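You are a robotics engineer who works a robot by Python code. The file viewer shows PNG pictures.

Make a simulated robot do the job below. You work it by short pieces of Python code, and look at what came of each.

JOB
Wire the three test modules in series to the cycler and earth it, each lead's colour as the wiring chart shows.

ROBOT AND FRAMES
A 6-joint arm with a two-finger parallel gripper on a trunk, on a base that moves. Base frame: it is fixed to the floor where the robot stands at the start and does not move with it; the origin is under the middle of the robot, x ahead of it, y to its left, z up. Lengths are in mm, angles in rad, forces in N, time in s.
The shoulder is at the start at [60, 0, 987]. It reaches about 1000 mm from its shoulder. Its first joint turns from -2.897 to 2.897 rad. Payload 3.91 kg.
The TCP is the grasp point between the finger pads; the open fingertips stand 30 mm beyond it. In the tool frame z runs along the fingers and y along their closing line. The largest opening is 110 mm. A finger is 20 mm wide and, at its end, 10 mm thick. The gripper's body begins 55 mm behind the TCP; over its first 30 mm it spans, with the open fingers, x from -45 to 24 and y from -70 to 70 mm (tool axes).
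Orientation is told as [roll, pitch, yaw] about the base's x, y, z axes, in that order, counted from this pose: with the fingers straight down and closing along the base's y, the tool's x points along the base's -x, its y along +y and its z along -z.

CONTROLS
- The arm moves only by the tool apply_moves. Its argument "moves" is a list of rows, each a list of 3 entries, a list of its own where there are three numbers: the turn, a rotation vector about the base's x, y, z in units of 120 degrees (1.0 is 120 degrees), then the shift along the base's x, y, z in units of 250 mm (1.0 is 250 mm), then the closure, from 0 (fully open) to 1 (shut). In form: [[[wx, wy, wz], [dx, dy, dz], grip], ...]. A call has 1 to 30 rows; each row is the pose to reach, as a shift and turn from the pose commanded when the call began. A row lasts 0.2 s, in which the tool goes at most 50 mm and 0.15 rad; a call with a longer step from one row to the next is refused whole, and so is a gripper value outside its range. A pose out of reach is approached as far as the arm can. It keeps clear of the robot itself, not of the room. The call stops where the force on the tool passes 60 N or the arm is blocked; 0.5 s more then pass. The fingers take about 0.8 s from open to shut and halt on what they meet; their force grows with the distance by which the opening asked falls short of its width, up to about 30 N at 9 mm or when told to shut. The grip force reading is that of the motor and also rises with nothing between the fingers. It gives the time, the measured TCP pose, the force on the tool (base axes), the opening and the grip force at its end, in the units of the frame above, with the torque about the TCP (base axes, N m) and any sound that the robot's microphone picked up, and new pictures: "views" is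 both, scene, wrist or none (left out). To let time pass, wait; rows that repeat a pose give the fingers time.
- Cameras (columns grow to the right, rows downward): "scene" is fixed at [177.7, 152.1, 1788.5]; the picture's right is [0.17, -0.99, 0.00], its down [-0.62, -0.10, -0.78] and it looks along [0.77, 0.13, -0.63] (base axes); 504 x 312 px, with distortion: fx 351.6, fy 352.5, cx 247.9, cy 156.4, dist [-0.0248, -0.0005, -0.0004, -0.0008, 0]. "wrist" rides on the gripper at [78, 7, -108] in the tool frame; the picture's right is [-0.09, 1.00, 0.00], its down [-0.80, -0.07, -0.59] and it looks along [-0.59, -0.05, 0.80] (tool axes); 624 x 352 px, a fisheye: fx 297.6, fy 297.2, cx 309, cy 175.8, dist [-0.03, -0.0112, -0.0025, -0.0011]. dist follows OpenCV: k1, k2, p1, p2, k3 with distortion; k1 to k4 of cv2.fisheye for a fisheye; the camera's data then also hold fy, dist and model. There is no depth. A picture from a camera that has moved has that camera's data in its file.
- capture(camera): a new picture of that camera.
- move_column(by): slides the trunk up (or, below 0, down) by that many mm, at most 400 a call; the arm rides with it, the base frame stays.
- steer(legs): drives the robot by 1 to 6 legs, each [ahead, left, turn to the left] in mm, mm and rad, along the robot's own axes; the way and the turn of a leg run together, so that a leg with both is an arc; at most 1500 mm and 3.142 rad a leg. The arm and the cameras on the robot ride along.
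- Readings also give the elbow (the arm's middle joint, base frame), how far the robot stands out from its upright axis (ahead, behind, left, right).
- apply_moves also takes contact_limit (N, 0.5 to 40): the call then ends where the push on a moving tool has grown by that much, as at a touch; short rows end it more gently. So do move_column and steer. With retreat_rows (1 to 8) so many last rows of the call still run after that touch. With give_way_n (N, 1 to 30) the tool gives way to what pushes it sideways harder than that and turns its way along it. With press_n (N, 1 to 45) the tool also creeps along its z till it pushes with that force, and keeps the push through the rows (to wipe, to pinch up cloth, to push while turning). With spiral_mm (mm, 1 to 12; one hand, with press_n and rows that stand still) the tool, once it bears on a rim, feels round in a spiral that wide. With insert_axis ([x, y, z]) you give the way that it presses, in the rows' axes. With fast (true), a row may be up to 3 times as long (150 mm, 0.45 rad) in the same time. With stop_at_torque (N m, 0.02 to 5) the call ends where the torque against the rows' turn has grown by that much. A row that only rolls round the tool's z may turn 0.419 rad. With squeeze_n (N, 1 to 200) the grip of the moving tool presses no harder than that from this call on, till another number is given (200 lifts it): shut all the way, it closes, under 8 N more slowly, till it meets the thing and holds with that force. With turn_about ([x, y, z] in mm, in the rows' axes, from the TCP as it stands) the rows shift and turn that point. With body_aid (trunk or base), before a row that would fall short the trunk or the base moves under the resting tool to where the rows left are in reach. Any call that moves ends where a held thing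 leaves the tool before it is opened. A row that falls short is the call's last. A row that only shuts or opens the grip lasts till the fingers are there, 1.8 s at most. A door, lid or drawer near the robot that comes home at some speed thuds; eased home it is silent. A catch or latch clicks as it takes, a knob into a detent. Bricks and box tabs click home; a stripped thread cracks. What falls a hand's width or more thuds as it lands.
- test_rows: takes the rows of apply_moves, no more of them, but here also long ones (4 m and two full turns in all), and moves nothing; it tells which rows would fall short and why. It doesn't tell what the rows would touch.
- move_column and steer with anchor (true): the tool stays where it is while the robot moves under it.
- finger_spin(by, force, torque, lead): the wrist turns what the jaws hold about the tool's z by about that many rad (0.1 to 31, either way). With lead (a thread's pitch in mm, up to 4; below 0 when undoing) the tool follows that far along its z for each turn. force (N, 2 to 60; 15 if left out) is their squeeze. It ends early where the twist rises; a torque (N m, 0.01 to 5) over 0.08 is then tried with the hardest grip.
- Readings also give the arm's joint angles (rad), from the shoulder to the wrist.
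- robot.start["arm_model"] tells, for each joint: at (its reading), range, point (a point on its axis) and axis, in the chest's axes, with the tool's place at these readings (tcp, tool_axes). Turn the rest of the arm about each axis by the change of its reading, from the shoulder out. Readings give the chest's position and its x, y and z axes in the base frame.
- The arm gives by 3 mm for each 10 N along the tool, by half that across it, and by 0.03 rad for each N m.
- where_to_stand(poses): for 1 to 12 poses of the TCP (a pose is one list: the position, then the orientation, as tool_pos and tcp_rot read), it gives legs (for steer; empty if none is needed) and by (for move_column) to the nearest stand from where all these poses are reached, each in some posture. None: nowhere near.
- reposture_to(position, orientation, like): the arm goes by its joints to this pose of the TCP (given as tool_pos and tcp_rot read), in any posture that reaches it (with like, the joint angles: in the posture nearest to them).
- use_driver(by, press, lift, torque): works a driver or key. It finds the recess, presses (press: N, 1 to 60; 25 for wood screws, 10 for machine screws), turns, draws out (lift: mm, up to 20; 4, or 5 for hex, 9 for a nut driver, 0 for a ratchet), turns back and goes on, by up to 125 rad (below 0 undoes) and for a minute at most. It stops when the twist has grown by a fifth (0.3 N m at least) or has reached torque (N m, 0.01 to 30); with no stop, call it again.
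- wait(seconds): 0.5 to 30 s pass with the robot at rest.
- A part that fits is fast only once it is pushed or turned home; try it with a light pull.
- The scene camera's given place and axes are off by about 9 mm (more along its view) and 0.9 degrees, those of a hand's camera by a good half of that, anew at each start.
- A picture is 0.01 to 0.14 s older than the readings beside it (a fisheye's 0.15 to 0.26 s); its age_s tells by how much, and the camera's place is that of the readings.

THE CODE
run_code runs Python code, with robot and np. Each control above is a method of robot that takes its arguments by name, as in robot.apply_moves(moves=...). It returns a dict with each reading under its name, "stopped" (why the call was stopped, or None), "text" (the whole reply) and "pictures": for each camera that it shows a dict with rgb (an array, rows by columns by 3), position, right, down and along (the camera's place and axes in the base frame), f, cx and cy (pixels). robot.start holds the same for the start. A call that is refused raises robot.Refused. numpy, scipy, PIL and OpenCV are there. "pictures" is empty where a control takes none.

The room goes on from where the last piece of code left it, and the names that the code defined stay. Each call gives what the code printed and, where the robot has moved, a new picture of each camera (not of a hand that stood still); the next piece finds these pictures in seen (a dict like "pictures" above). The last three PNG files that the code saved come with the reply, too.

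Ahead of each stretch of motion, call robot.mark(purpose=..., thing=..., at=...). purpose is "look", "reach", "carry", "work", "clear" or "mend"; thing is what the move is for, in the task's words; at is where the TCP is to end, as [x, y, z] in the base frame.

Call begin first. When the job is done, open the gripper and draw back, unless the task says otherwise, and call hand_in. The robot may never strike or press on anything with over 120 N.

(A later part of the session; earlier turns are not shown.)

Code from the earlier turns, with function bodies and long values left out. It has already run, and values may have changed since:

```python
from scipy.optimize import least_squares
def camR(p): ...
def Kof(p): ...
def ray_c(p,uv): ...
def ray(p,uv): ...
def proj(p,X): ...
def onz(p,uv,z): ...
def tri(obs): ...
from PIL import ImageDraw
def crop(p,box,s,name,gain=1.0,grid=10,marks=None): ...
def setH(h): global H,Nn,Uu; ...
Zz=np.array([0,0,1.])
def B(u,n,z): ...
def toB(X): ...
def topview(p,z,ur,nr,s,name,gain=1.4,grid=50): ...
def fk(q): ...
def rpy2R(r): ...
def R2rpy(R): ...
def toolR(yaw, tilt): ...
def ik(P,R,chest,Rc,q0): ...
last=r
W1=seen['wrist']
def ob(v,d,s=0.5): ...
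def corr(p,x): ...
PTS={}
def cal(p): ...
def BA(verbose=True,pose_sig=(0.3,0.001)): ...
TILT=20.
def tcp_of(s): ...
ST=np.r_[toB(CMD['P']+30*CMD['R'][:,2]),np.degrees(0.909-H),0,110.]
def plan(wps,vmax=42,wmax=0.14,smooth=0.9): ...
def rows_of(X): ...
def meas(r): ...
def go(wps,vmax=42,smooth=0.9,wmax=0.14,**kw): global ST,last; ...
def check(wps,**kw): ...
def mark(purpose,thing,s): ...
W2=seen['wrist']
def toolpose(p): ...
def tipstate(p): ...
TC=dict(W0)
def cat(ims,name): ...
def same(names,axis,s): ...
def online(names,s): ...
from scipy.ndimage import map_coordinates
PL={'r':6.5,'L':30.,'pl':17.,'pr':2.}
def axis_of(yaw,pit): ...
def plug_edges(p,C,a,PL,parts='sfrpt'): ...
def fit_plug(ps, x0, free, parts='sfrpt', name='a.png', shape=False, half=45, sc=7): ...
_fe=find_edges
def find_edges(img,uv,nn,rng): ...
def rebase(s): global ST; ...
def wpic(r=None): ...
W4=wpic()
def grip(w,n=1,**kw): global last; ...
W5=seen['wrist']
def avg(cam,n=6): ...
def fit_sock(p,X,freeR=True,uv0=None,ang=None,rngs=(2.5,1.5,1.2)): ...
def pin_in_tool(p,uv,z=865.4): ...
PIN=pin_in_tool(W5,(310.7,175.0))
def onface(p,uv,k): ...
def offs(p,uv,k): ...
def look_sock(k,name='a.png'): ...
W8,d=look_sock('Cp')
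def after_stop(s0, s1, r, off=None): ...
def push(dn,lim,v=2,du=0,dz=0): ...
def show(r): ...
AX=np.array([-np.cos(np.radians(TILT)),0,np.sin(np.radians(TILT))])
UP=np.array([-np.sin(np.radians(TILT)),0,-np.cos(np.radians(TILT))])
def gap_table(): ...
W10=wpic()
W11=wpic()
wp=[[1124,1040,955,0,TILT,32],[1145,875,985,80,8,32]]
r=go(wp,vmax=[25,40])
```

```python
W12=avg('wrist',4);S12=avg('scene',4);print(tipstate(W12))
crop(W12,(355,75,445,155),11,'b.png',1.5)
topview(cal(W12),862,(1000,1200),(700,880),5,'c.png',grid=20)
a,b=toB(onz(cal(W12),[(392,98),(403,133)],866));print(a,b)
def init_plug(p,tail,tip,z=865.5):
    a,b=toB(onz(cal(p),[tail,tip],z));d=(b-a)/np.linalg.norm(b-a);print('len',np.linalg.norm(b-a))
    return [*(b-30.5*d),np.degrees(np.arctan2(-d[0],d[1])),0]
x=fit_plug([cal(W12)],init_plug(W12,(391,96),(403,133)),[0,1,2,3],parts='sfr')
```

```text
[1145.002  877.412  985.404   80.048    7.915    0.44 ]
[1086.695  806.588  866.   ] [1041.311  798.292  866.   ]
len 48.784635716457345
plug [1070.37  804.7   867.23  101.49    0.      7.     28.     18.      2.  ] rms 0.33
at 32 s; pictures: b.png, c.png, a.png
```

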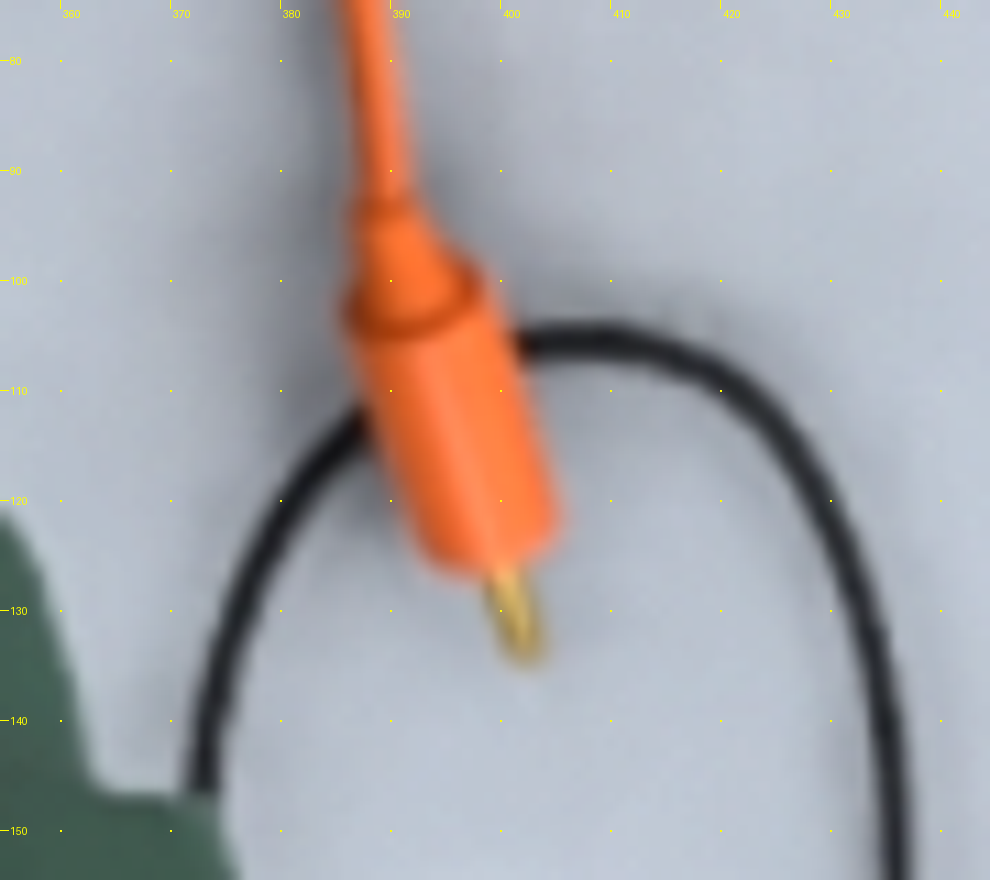

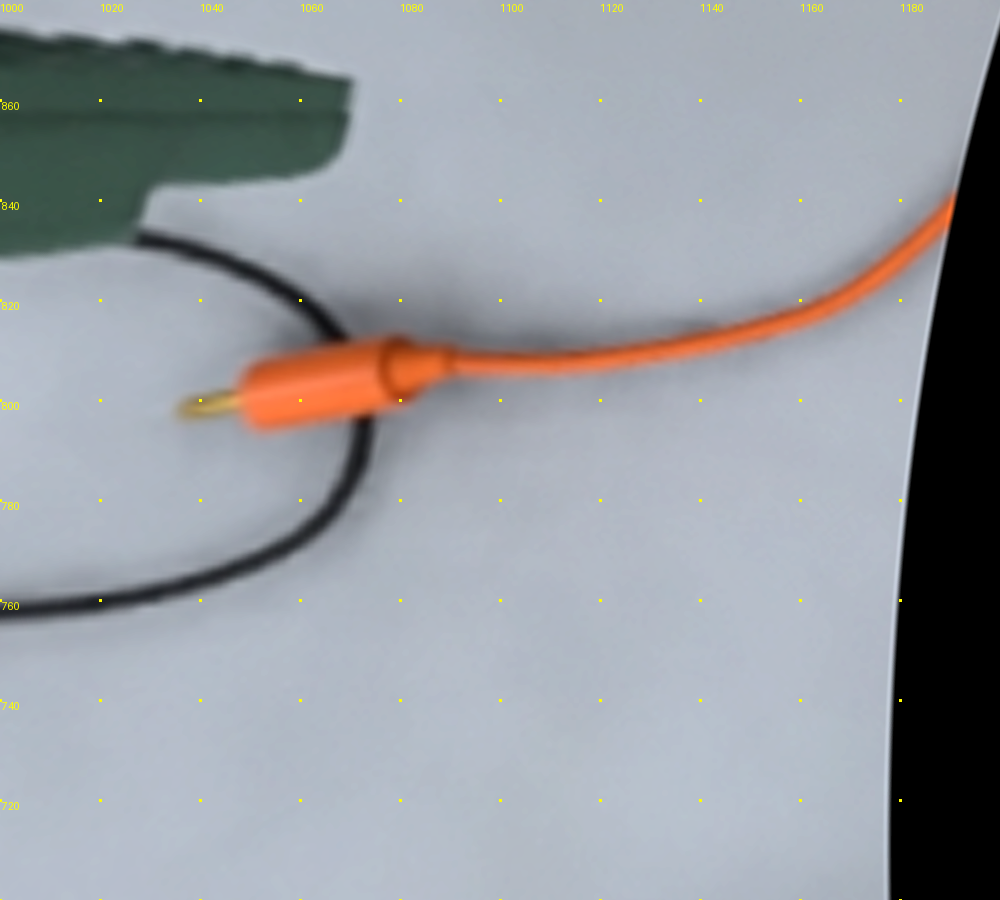

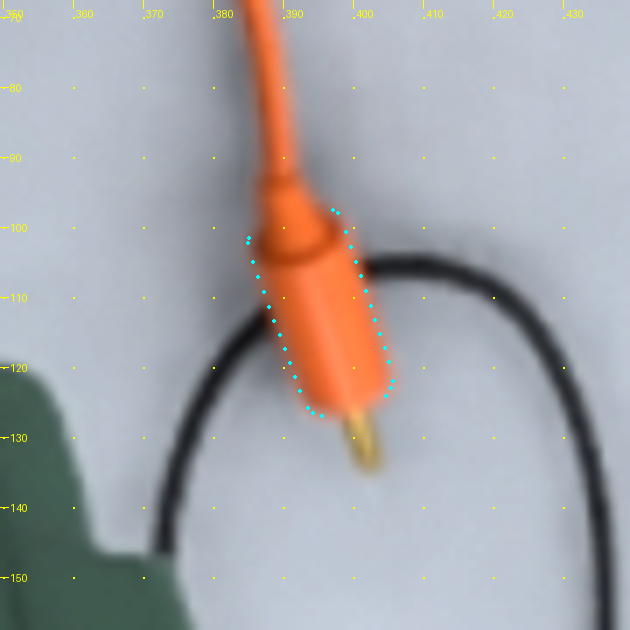

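```python
wp=[[1073,805,908,101,TILT,30]]
check(wp)
mark('reach','orange lead',[1072,805,868,101,TILT,30])
r=go(wp,vmax=35)
```

```text
6 rows; qmin [ 0.777  0.954  0.     0.481  0.122  1.623 -2.571] qmax [ 0.8    1.028  0.     0.856  0.191  1.715 -2.165] err 0.0
every row is in reach
t 33.7 tip [1073.8  805.2  908.3  101.    20.    -0.1] F [ 0.2 -0.5  0.1] w 31.3 0.1 q [0.801, 0.953, 0.0, 0.857, 0.192, 1.621, -2.573] stop None []
at 34 s; pictures: scene, wrist
```

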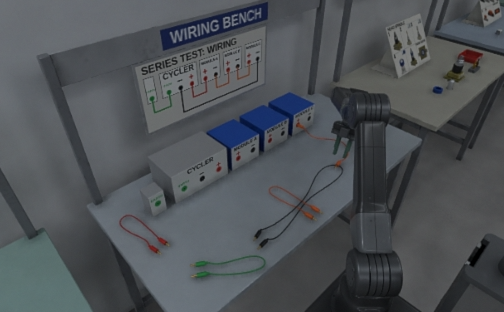

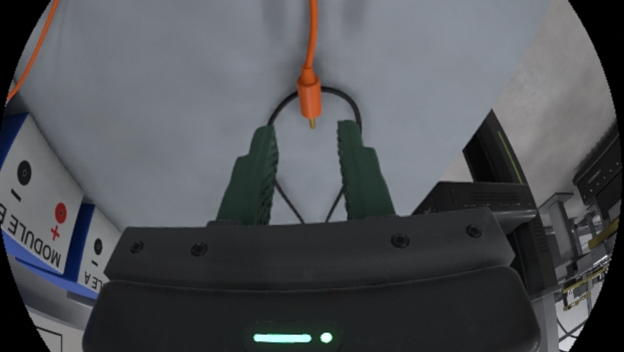

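```python
W13=avg('wrist',4);print(tipstate(W13))
def chroma(rgb,col):
    a=(rgb/255.)**2.2
    if col=='k': return a[...,2]**(1/1.6)*400
    if col=='g': return ((a[...,1]-a[...,2]*.92)/(a[...,1]+a[...,2]+.004))*200
    return ((a[...,0]-a[...,2])/(a[...,0]+a[...,2]+.004))*120
def fit_plug(ps,x0,free,parts='sfrpt',name='a.png',half=45,sc=7,col='o',rngs=(3.5,2.5,1.5,1.2),shift=False):
    x=np.r_[x0[:5],PL['r'],PL['L'],PL['pl'],PL['pr']].astype(float);free=list(free)
    def ed(p,x): return plug_edges(p,B(*x[:3]),axis_of(*x[3:5]),dict(zip(('r','L','pl','pr'),x[5:])),parts)
    nb=20*('s' in parts)
    for rng in rngs:
        T=[]
        for p in ps:
            uv,nn=ed(p,x);e,g=_fe(chroma(p['rgb'],col),uv,nn,rng);e2,g2=_fe(chroma(p['rgb'],'o'),uv,nn,min(rng,2))
            pin=np.zeros(len(uv),bool)
            if 'p' in parts: pin[nb:nb+10]=1
            if 't' in parts: pin[-3:]=1
            e[pin]=e2[pin];g[pin]=g2[pin]
            T.append((e,nn,np.minimum(g/8,1)))
        def f(y):
            xx=x.copy();xx[free]=y
            return np.concatenate([((ed(p,xx)[0]-e)*nn).sum(1)*w for p,(e,nn,w) in zip(ps,T)])
        s=least_squares(f,x[free],loss='soft_l1',f_scale=0.3);x[free]=s.x
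    ims=[]
    for p in ps:
        uv=ed(p,x)[0];c=uv.mean(0).astype(int);box=(c[0]-half,c[1]-half,c[0]+half,c[1]+half)
        im=crop(p,box,sc,None,1.5);d=ImageDraw.Draw(im)
        for a,b in (uv-box[:2]+.5)*sc: d.ellipse([a-1.5,b-1.5,a+1.5,b+1.5],fill=(0,255,255))
        ims.append(im)
    if name: cat(ims,name)
    print('plug',x.round(2),'rms',np.sqrt((s.fun**2).mean()).round(2));return x
print('reference')
for p,x0 in((W2,[862.4,876,865.4,83.4,0]),(W2,[857.5,838,865.4,83.4,0]),(W4,[864,877,865.4,83.4,0]),(W1,[862.4,876,865.4,83.4,0])):
    fit_plug([cal(p)],x0,[0,1,3,5,6,7,8],name='b.png' if p is W4 else None)
print('now')
for p in(W12,W13): fit_plug([cal(p)],[1071.5,805,869.4,101,0],[0,1,3,5,6,7,8],name='a.png')
```

```text
[1072.018  806.514  908.564  101.154   19.925   -0.112]
reference
plug [861.25 875.35 865.4   83.24   0.     7.07  26.84  17.42   1.93] rms 0.17
plug [856.78 836.93 865.4   83.34   0.     7.12  26.72  17.49   1.93] rms 0.19
plug [863.69 876.57 865.4   83.06   0.     6.93  26.45  17.04   1.73] rms 0.34
plug [861.71 879.   865.4   87.37   0.     7.22  28.    15.99   0.  ] rms 0.42
now
plug [1071.22  804.95  869.4   100.61    0.      7.49   23.06   17.32    2.06] rms 0.41
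plug [1070.27  803.87  869.4   100.72    0.      7.03   24.94   16.61    1.7 ] rms 0.47
at 34 s; pictures: b.png, a.png
```

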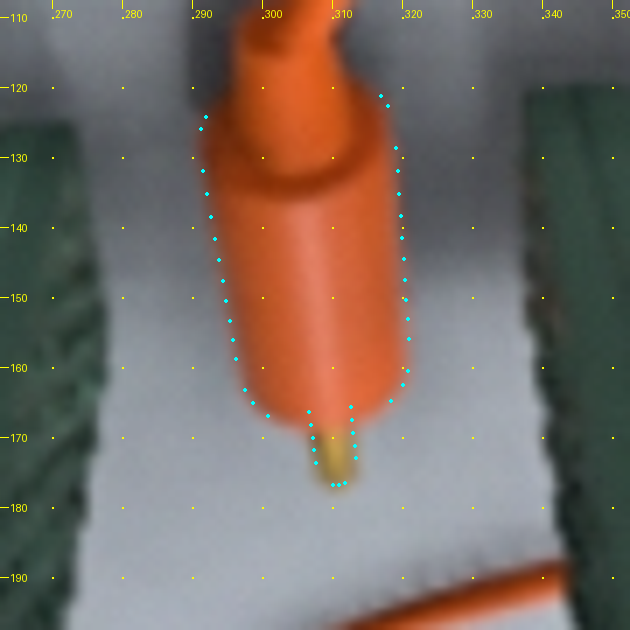

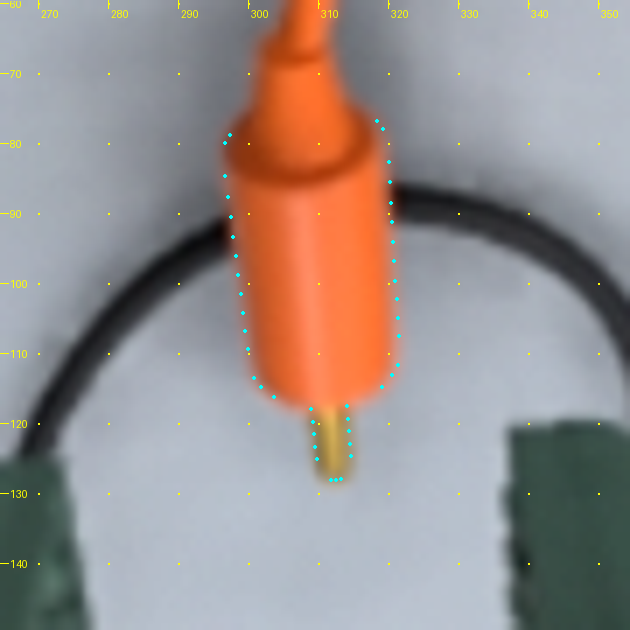

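```python
def prof(p,x,name=None):
    C=B(*x[:3]);a=axis_of(*x[3:5]);ss=np.arange(-32,48,.05);uv=proj(p,C+ss[:,None]*a)
    return ss,uv,np.stack([map_coordinates(p['rgb'][...,c].astype(float),[uv[:,1],uv[:,0]],order=3) for c in range(3)],1)
ims=[crop(p,b,10,None,1.5,grid=5) for p,b in((W2,(292,35,327,115)),(W4,(288,103,325,183)),(W13,(292,58,327,138)),(W12,(378,80,413,160)))]
cat(ims,'a.png')
def feats(p,x,D):
    C=B(*x[:3]);a=axis_of(*x[3:5]);v=p['position']-C;e1=v-(v@a)*a;e1/=np.linalg.norm(e1)
    return proj(p,[C+a*D[0]+e1*3.5,C-a*D[1]+e1*6.8,C+a*D[1]+e1*6.8,C+a*D[2]+e1*1.5])[:,1]
ref=[(cal(W2),[861.3,875.35,865.6,83.3,0],[45.3,61.7,95,107.2]),(cal(W4),[863.7,876.6,865.6,83.3,0],[115.7,136.3,169.3,177.5])]
def f(y):
    return np.concatenate([feats(p,np.array(x)+[y[3+i],0,0,0,0],y)-v for i,(p,x,v) in enumerate(ref)])
s=least_squares(f,[-24,14,32,0,0]);DD=s.x[:3];print(s.x,s.fun)
def fit_pitch(p,x0,v,zs=1.0):
    x0=np.array(x0,float);a=toB(axis_of(x0[3],0))
    def X(y): return x0+[a[0]*y[0],a[1]*y[0],y[1],0,y[2]]
    s=least_squares(lambda y:np.r_[(feats(p,X(y),DD)-v)/0.3,y[1]/zs],[0,0,0]);print(X(s.x),s.fun);return X(s.x)
fit_pitch(cal(W13),[1070.3,803.9,869,100.7,0],[68.7,86.2,118,128.5])
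fit_pitch(cal(W12),[1071,805,869,100.7,0],[93.7,105.2,126.7,134.8])
```

```text
[-24.571  13.995  30.521   0.48    0.211] [ 0.102  0.263 -0.153 -0.314 -0.088 -0.243  0.16   0.34 ]
[1070.238  803.888  868.841  100.7     -2.428] [-0.089 -0.142  0.62  -0.37  -0.159]
[1072.003  805.19   869.23   100.7     -1.589] [ 1.427 -1.273 -0.666  0.475  0.23 ]
at 34 s; pictures: a.png
```

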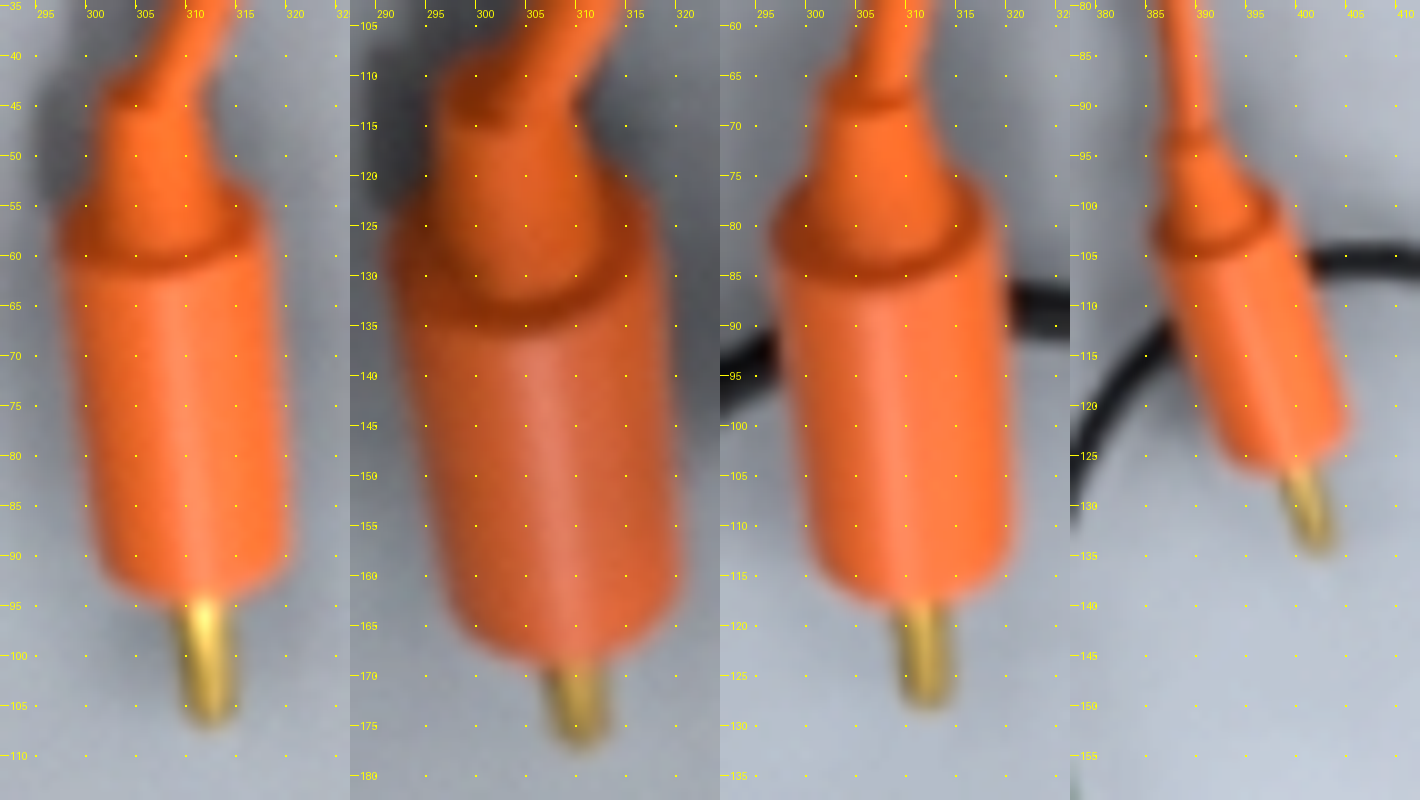

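```python
import time
PL.update(r=7.03,L=26.7,pl=17.3,pr=1.85)
r=go([[1071.2,802.5,866.4,100.7,17.7,30]],vmax=20)
time.sleep(0.3);W14=wpic();print(tipstate(W14))
x=fit_plug([cal(W14)],[1070.3,803.9,869,100.7,-2.3],[0,1,3],name='b.png')
rel=x[:3]-tipstate(W14)[:3];print(rel)
if np.abs(rel[:2]).max()<2.5:
    r=grip(0)
    W15=wpic()
    cat([crop(p,(285,100,330,185),10,None,1.6,grid=5) for p in(W5,W14,W15)],'a.png')
```

```text
t 35.2 tip [1070.7  802.7  866.9  101.    17.7    0.1] F [-0.6 -0.7  0.7] w 31.3 0.0 q [0.794, 0.972, 0.0, 0.942, 0.169, 1.485, -2.583] stop None []
[1071.49   803.255  867.259  101.093   17.72     0.158]
plug [1071.48  804.43  869.    100.39   -2.3     7.03   26.7    17.3     1.85] rms 0.55
[-0.008  1.173  1.741]
t 35.9 tip [1071.1  802.9  867.   101.    17.7    0.2] F [-0.9 -0.6  0.3] w 12.3 30.0 q [0.794, 0.974, 0.0, 0.939, 0.169, 1.489, -2.583] stop None ['mean force: [0.16, -0.04, -0.33]']
at 36 s; pictures: scene, wrist, b.png, a.png
```

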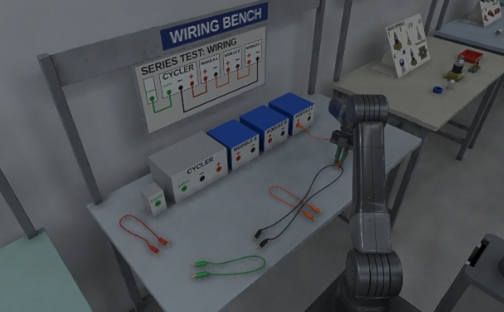

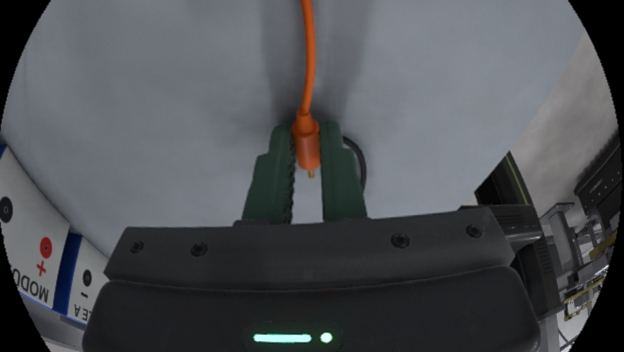

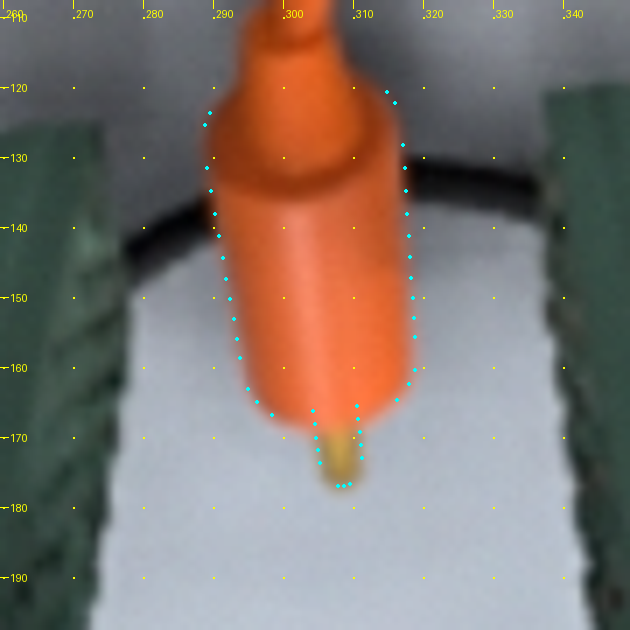

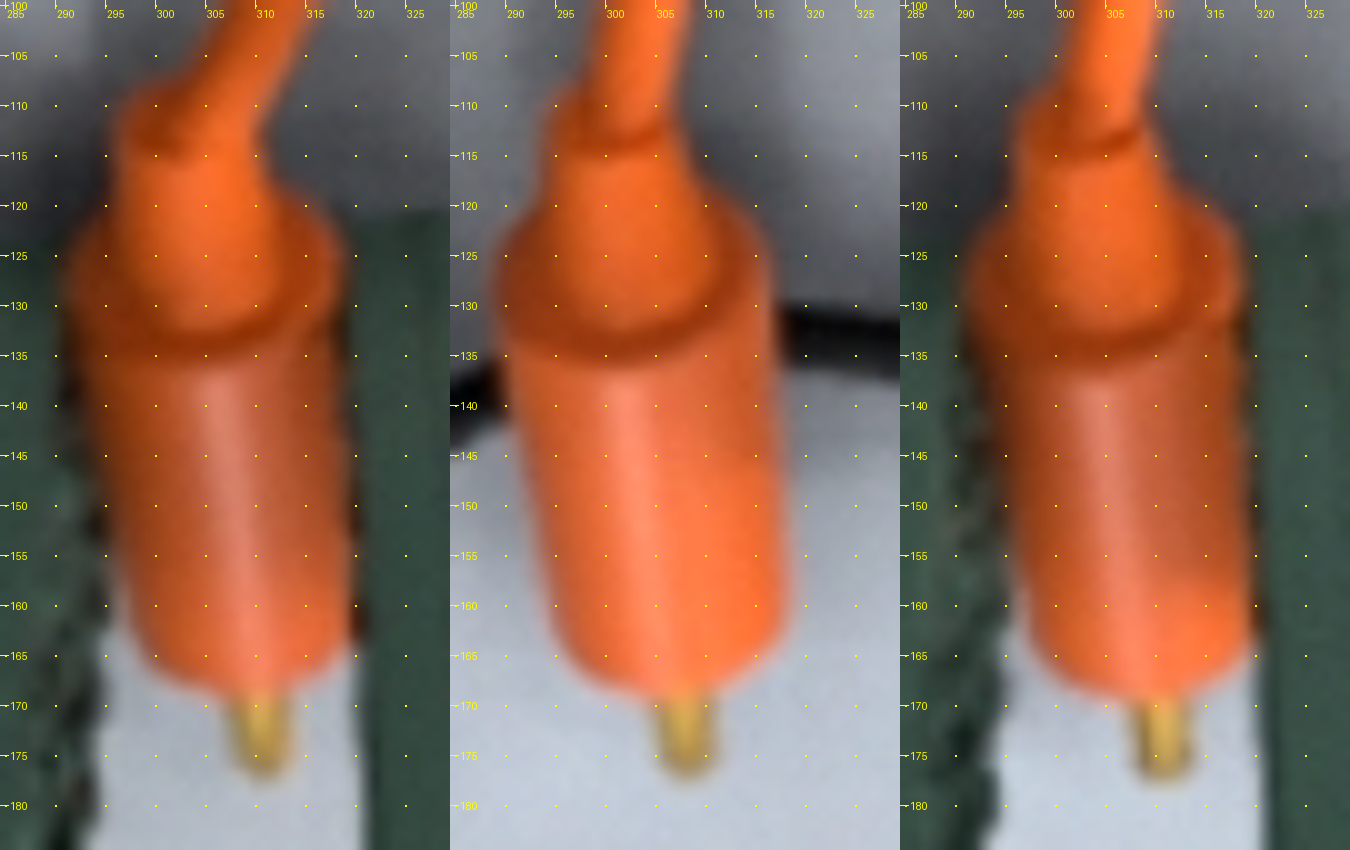

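```python
def sock_state(k,back,w=0):
    s=toB(PTS[k]);return np.array([s[0]+0.4,s[1]-15.8-back,s[2]-1.0,-0.4,TILT,w])
wp=[[1071,806,900,98,TILT,0],[1035,930,930,20,TILT,0],sock_state('Bm',50),sock_state('Bm',22)]
check(wp)
mark('carry','orange lead',sock_state('Bm',0))
r=go(wp,vmax=[22,38,30,14])
```

```text
17 rows; qmin [ 0.52   0.844  0.     0.805  0.178  1.029 -2.569] qmax [ 0.798  0.985  0.     0.988  0.36   1.569 -0.572] err 0.0
every row is in reach
t 40.3 tip [1024.5 1036.4  905.6    0.    19.9   -0.2] F [-1.3 -1.1  0.2] w 12.3 29.6 q [0.522, 0.983, 0.0, 0.805, 0.187, 1.054, -0.578] stop None []
at 40 s; pictures: scene, wrist
```

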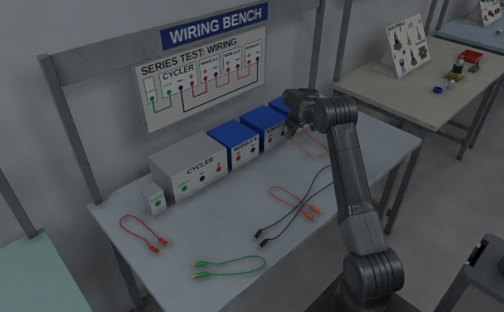

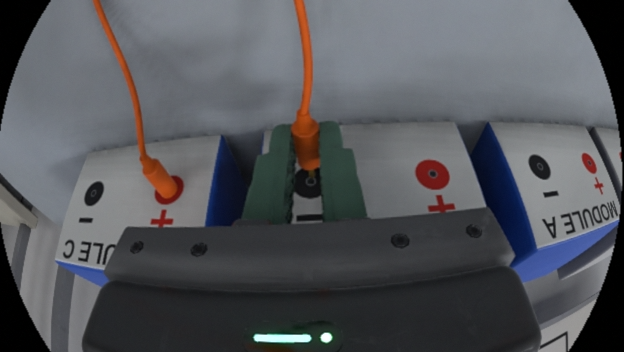

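```python
def find_hole(p,k,rad=5):
    # ring template: dark core, bright rim (far half and sides, the pin hides the near side)
    q=cal(p);uv0=proj(q,PTS[k])[0];img=p['rgb'][...,1:].astype(float).mean(2)
    t=np.radians(np.arange(-30,211,10));o=lambda R:proj(q,PTS[k]+R*(np.cos(t)[:,None]*Uu+np.sin(t)[:,None]*Zz))-uv0
    g=np.arange(-rad,rad+.01,.1);G=np.stack(np.meshgrid(g,g),-1).reshape(-1,1,2)+uv0
    def m(R):
        P=G+o(R)[None];return map_coordinates(img,[P[...,1],P[...,0]],order=3)
    sc=np.minimum(m(3.0)-m(1.7),m(3.0)-m(4.4)).mean(1);i=sc.argmax();return G[i,0],sc[i]
def look_sock(k,name='a.png'):
    p=avg('wrist',4);print(tipstate(p),ST)
    uv,sc=find_hole(p,k);d=offs(p,uv,k);print('hole',uv,round(sc,1),'offset',d)
    cat([crop(W8,(280,105,340,205),9,None,1.9,grid=5),crop(p,(280,105,340,205),9,None,1.9,grid=5,marks=[uv,proj(cal(TC),PIN)[0]])],name);return p,d
print(find_hole(W8,'Cp'))
W16,d=look_sock('Bm')
```

```text
(array([311.562, 179.046]), np.float64(20.27750947894502))
[1022.977 1036.97   906.358   -0.076   19.77    -0.251] [1023.354 1035.911  905.999   -0.4     20.       0.   ]
hole [310.381 180.575] 20.9 offset [ 0.722  7.073 -0.564]
at 40 s; pictures: a.png
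```

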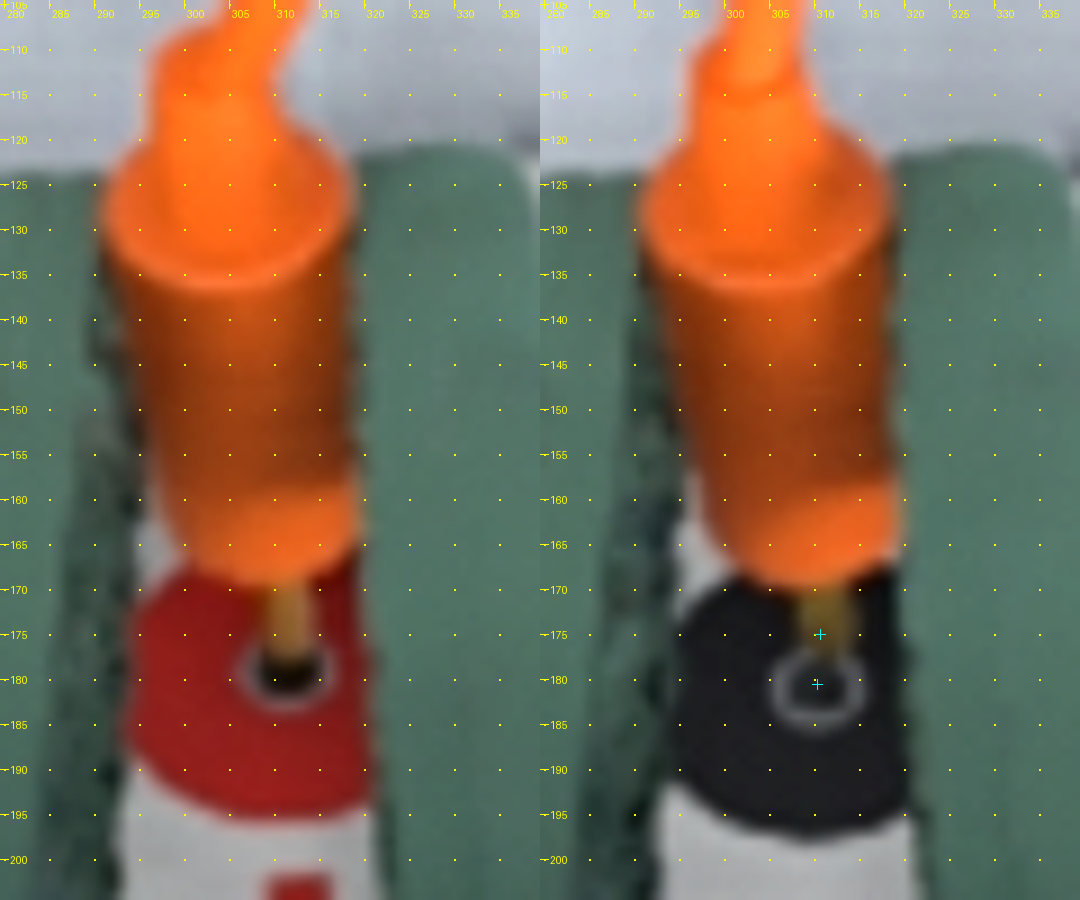

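```python
def seat(k,thing,du,dz,dn):
    s0=ST.copy();home=s0+[du,dn,dz,0,0,0];s1=home+[0,9,0,0,0,0];sa=s0+[du,2,dz,0,0,0]
    mark('work',thing,home)
    r=go([sa,s1],vmax=[2,3.5],smooth=0,contact_limit=28)
    if r['stopped']: after_stop(sa,s1,r)
    pa=wpic();ims=[crop(W11,(280,100,340,200),8,None,1.8,grid=5),crop(pa,(280,100,340,200),8,None,1.8,grid=5)]
    ok='snap' in r['text']
    if ok:
        r=go([home+[0,-3,0,0,0,0]],vmax=5,smooth=0.4);time.sleep(0.15)
        ims.append(crop(wpic(),(280,100,340,200),8,None,1.8,grid=5))
    cat(ims,'a.png');return ok
print(seat('Bm','orange lead',0.7,-0.2,22))
```

```text
t 42.6 tip [1024.4 1058.4  907.6   -0.2   18.9    0.2] F [ -2.6 -22.1   3. ] w 12.3 30.1 q [0.504, 1.045, 0.0, 0.682, 0.173, 1.127, -0.545] stop None ['heard: snap']
t 43.5 tip [1024.7 1057.9  905.6   -0.2   20.     0.1] F [1.  4.2 0.3] w 12.3 29.9 q [0.51, 1.028, 0.0, 0.717, 0.185, 1.093, -0.557] stop None []
True
at 44 s; pictures: scene, wrist, a.png
```

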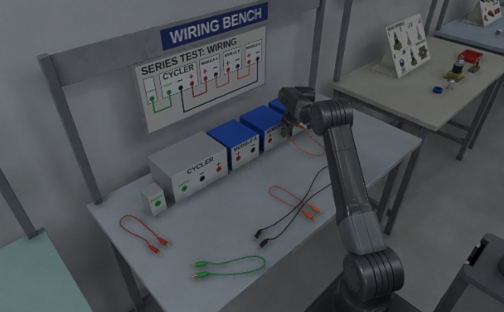

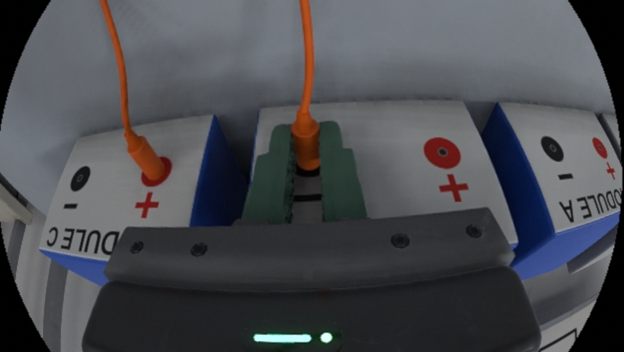

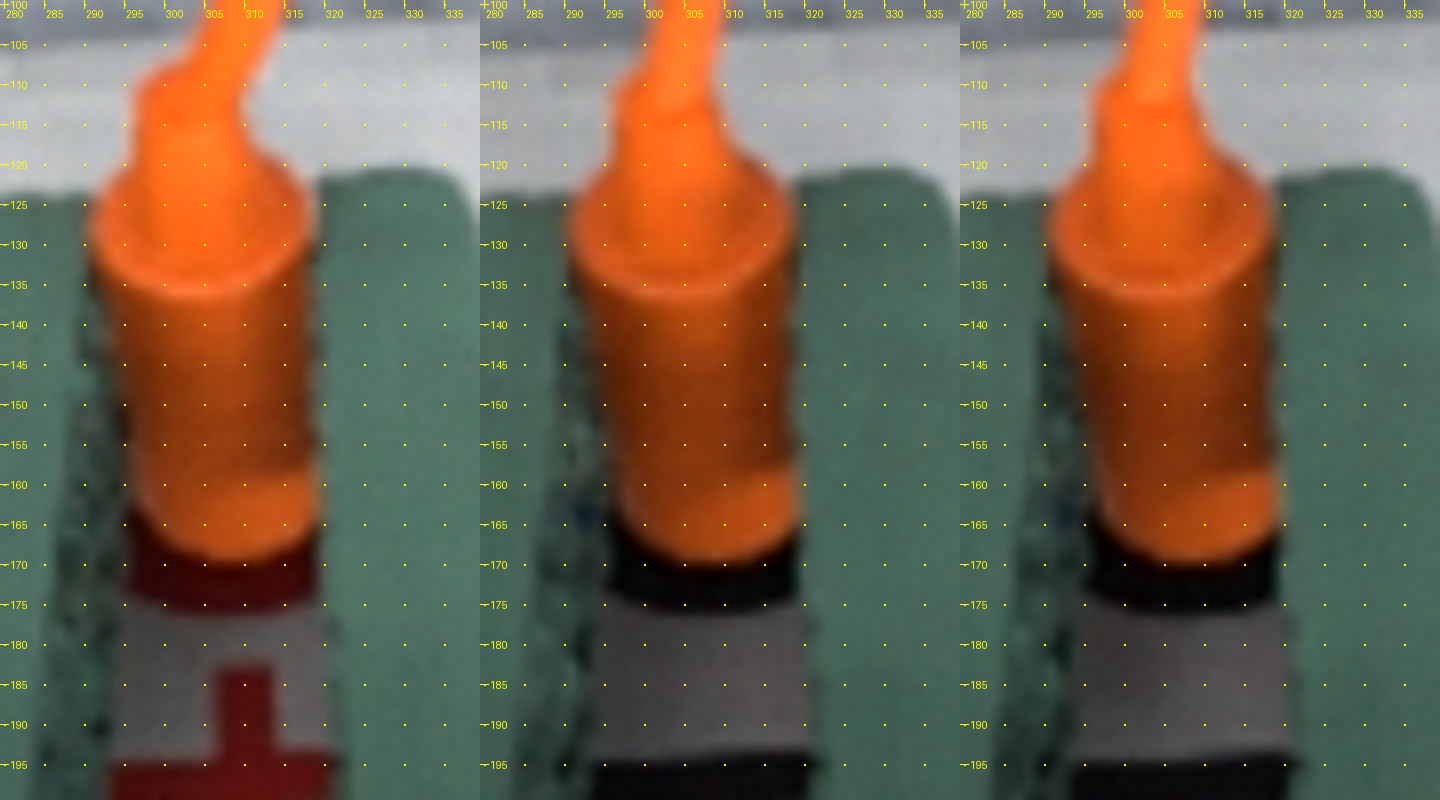

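```python
x1b=fit_plug([cal(W2)],[*toB(PTS['o1b'])[:2],865.6,-177,0],[0,1,3],name=None)
x1a=fit_plug([cal(W2)],[*toB(PTS['o1a'])[:2],865.6,-177,0],[0,1,3],name=None)
def release(thing):
    mark('clear',thing,ST+[0,-15,50,0,0,0]);grip(31);return ST+[0,-15,50,0,0,0]
up=release('orange lead')
wp=[up,[x1b[0],x1b[1]+15,945,x1b[3]+12,TILT,31],[x1b[0],x1b[1],903,x1b[3],TILT,31]]
check(wp)
mark('reach','orange lead',[x1b[0],x1b[1],863.4,x1b[3],TILT,31])
r=go(wp,vmax=[25,40,25],wmax=0.145)
```

```text
plug [ 803.83  707.21  865.6  -168.75    0.      7.03   26.7    17.3     1.85] rms 0.38
plug [ 764.42  703.84  865.6  -174.56    0.      7.03   26.7    17.3     1.85] rms 0.22
t 45.3 tip [1024.6 1057.3  906.    -0.3   20.     0.1] F [-0.2 -0.4  0. ] w 31.6 0.0 q [0.51, 1.028, 0.0, 0.717, 0.185, 1.094, -0.555] stop None ['mean force: [0.31, 0.69, -0.61]']
25 rows; qmin [ 0.185  0.444  0.     0.721 -0.412  0.85  -0.554] qmax [0.515 1.02  0.    1.789 0.184 1.256 2.808] err 0.0
every row is in reach
t 51.4 tip [ 806.   707.   904.  -168.8   20.1    0.3] F [-0.6 -0.2 -0.2] w 31.6 0.0 q [0.225, 0.489, 0.0, 1.791, -0.154, 1.183, 2.812] stop None []
at 51 s; pictures: scene, wrist
```

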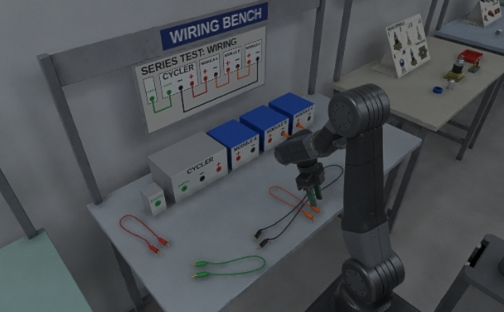

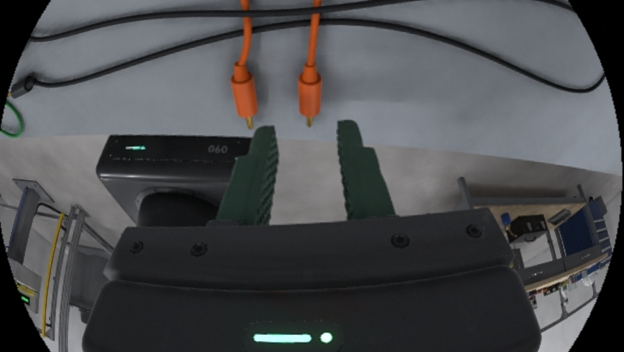

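```python
def look_plug(x0,col='o',free=(0,1,3),rngs=(5,3.5,2.5,1.5,1.2)):
    p=avg('wrist',4);t=tipstate(p);print(t,ST)
    x=fit_plug([cal(p)],x0,list(free),col=col,rngs=rngs)
    g=np.array([ST[0]+x[0]-t[0],ST[1]+x[1]-t[1],x[2]-2.2+0.6*(ST[2]-(t[2]+meas(last)[2])/2),ST[3]+x[3]-t[3],TILT+x[4],ST[5]]);print('grasp',g);return p,x,g
W17,x,g=look_plug(x1b)
```

```text
[ 803.721  708.539  904.44  -168.702   19.944    0.388] [ 803.83   707.206  903.    -168.747   20.      31.   ]
plug [ 806.21  709.29  865.6  -172.59    0.      7.03   26.7    17.3     1.85] rms 0.6
grasp [ 806.322  707.956  862.662 -172.635   20.      31.   ]
at 51 s; pictures: a.png
```

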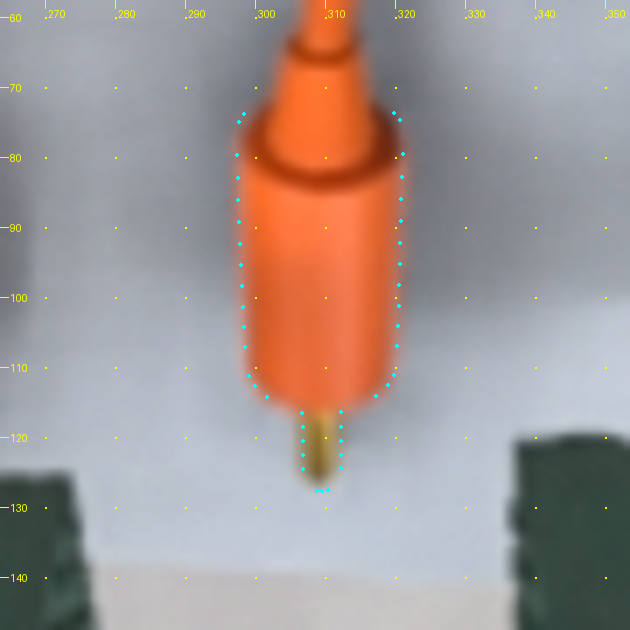

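```python
xp=fit_pitch(cal(W17),x[:5],[66.7,84.4,116.4,126.8])
def take(g,x,col='o'):
    go([g],vmax=20);time.sleep(0.2);pa=wpic();t=tipstate(pa);print(t)
    xx=fit_plug([cal(pa)],x,[0,1,3],name=None,col=col);rel=xx[:3]-t[:3];print('rel',rel)
    pb=pa
    if np.abs(rel[:2]).max()<3:
        grip(0);pb=wpic()
    cat([crop(p,(285,100,330,185),10,None,1.7,grid=5) for p in(W5,pa,pb)],'a.png');return pb
if abs(xp[4])<3:
    g[2]=863.0;W18=take(g,x)
```

```text
[ 806.258  708.938  865.445 -172.591   -3.263] [-0.101 -0.108  0.57  -0.344 -0.155]
at 51 s; pictures: none, as the robot has not moved
```

```python
g[2]=863.4;g[4]=17.0;x[2]=866.2;x[4]=-3
W18=take(g,x)
```

```text
t 52.8 tip [ 808.4  706.4  863.2 -172.3   17.    -0.1] F [ 0.5  0.2 -0.7] w 31.6 0.0 q [0.255, 0.552, 0.0, 1.834, -0.126, 1.037, 2.843] stop None []
[ 805.807  707.7    864.311 -172.264   17.076   -0.114]
plug [ 805.21  709.5   866.2  -172.96   -3.      7.03   26.7    17.3     1.85] rms 0.45
rel [-0.597  1.802  1.889]
t 53.5 tip [ 806.6  707.5  863.8 -172.8   17.    -0.1] F [-0.1 -0.2 -0.2] w 12.5 29.7 q [0.255, 0.553, 0.0, 1.831, -0.122, 1.04, 2.848] stop None ['mean force: [0.22, -0.19, 0.08]']
at 54 s; pictures: scene, wrist, a.png
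```

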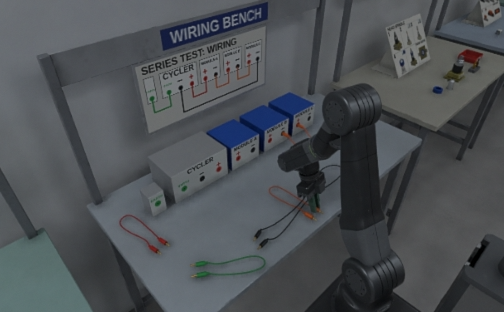

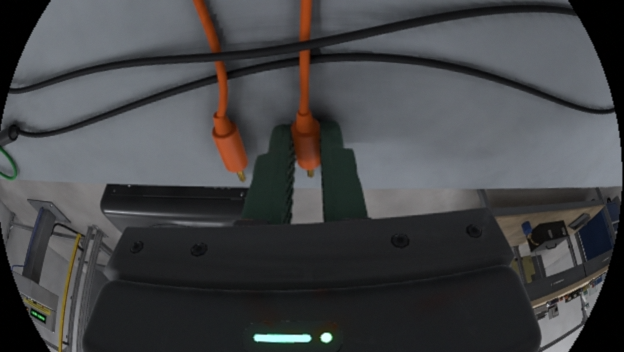

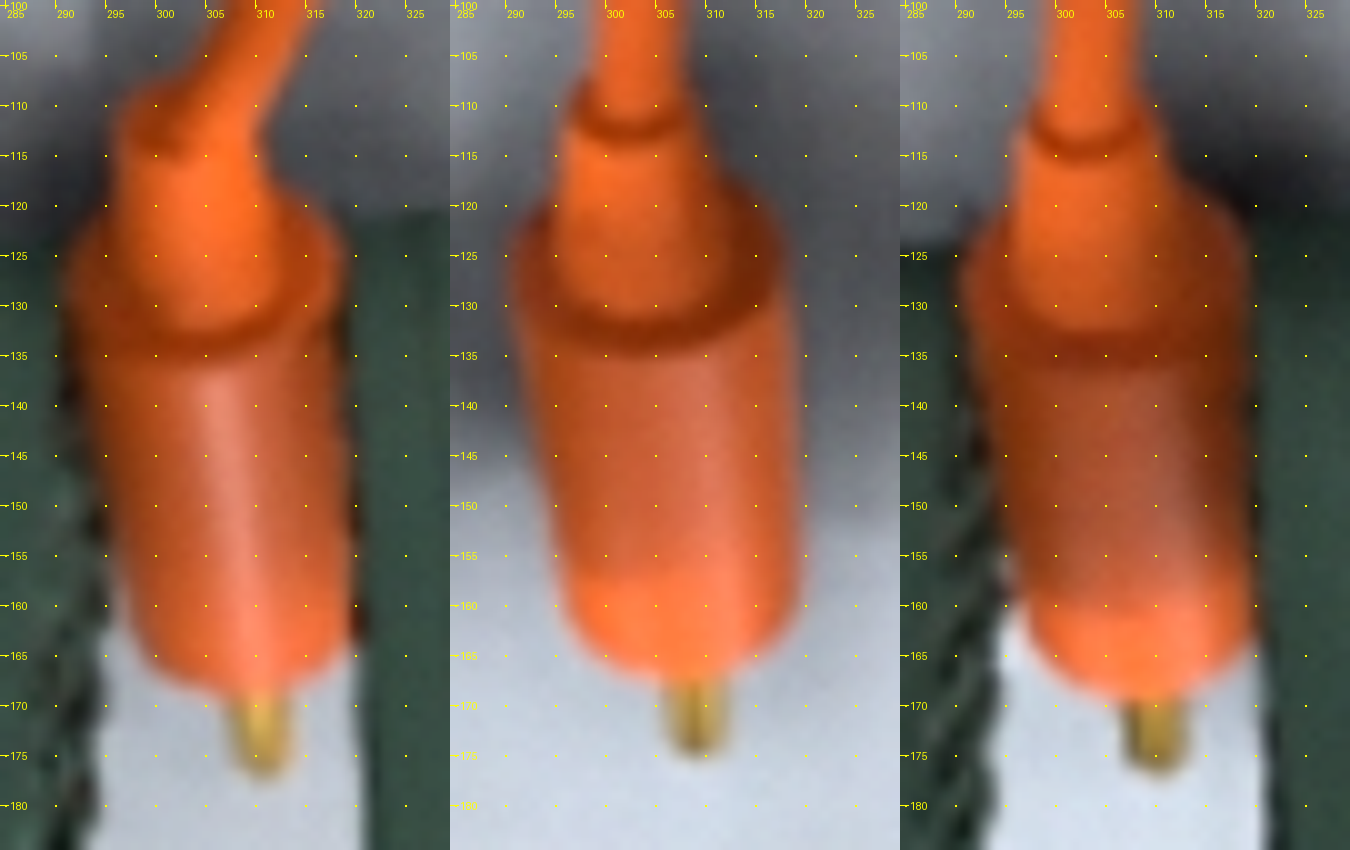

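```python
wp=[[807,706,900,-170,TILT,0],[815,745,1185,-80,TILT,0]]
check(wp)
mark('carry','orange lead',sock_state('Am',0))
r=go(wp,vmax=[22,30])
```

```text
15 rows; qmin [ 0.108  0.059  0.     1.471 -0.35   1.057  1.292] qmax [ 0.25   0.546  0.     1.825 -0.127  1.514  2.844] err 0.0
every row is in reach
t 57.3 tip [ 815.3  745.3 1185.8  -79.8   19.9   -0.2] F [ 0.3 -0.4 -0.7] w 12.5 30.5 q [0.119, 0.059, 0.0, 1.466, -0.335, 1.52, 1.288] stop None []
at 57 s; pictures: scene, wrist
```

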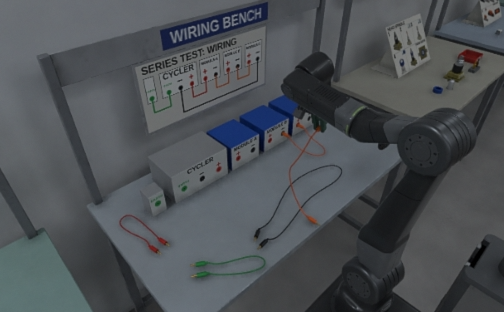

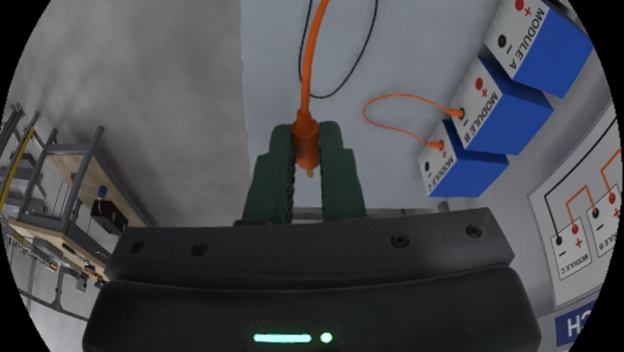

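```python
Sx=avg('scene',4);crop(Sx,(230,90,370,260),7,'a.png',1.6)
```

```text
at 57 s; pictures: a.png
```

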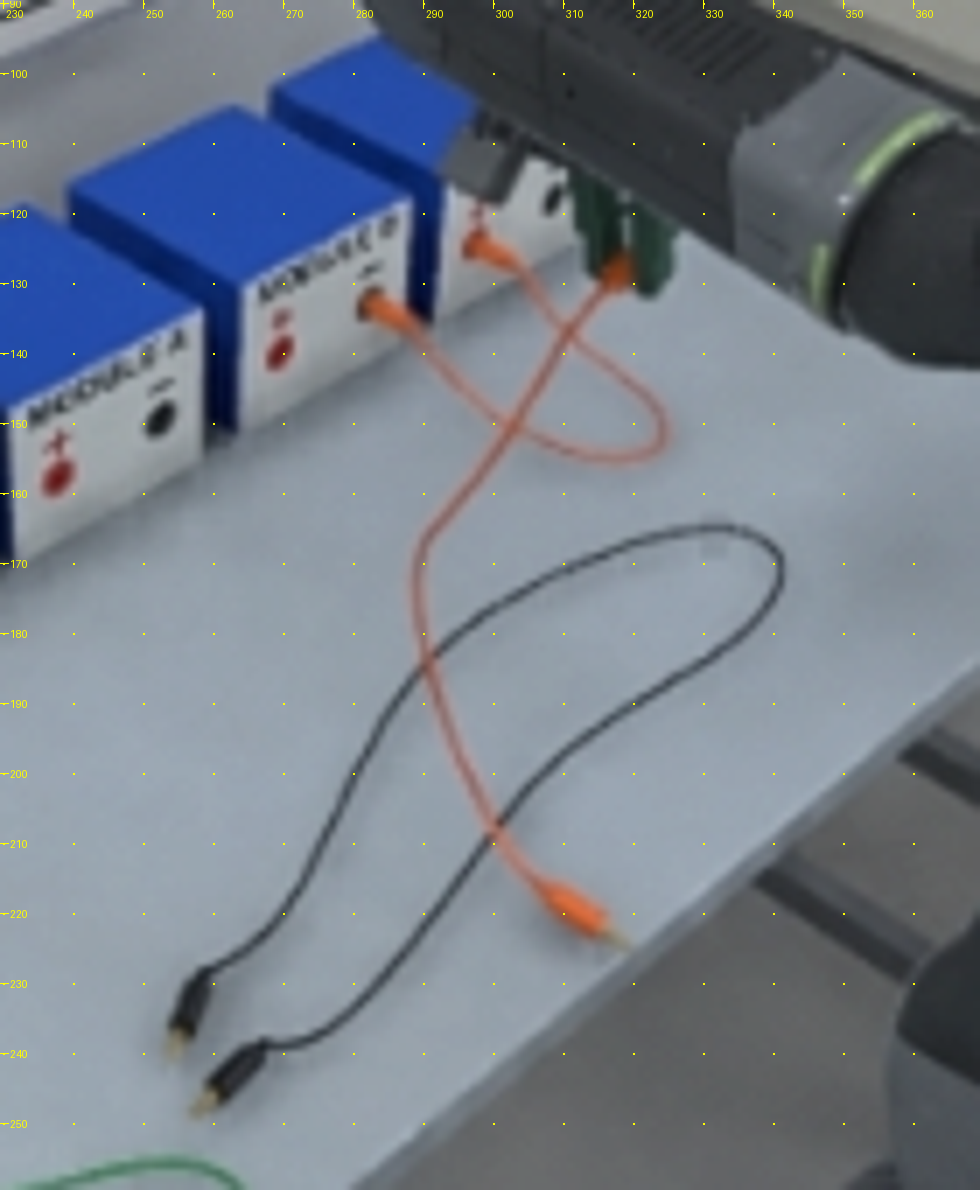

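```python
wp=[[815,900,1165,-35,TILT,0],[828,990,1060,-5,TILT,0],sock_state('Am',50)+[0,0,15,0,0,0],sock_state('Am',22)]
check(wp)
r=go(wp,vmax=[35,38,35,14])
```

```text
17 rows; qmin [ 0.118  0.066  0.     1.161 -0.333  0.831 -0.297] qmax [0.258 0.811 0.    1.466 0.109 1.507 1.276] err 0.0
every row is in reach
t 61.6 tip [ 843.4 1036.8  906.3   -0.6   20.1   -0.1] F [ 1.3 -0.2 -0.9] w 12.5 30.0 q [0.255, 0.805, 0.0, 1.166, 0.106, 0.829, -0.293] stop None []
at 62 s; pictures: scene, wrist
```

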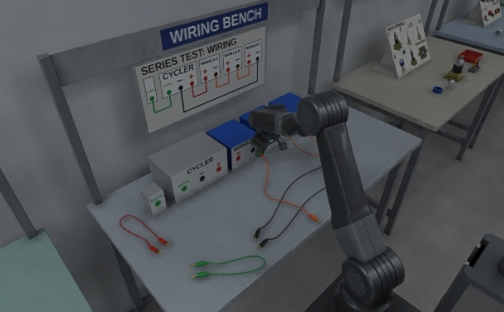

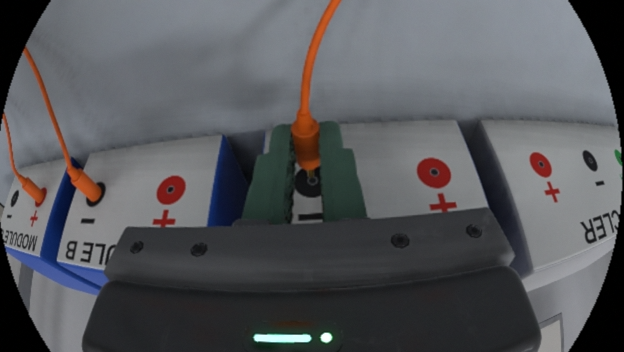

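```python
W19,d=look_sock('Am')
```

```text
[ 844.063 1039.413  906.724   -0.456   20.061    0.02 ] [ 842.989 1036.691  906.164   -0.4     20.       0.   ]
hole [312.01  179.593] 17.9 offset [-0.388  5.424 -0.118]
at 62 s; pictures: a.png
```

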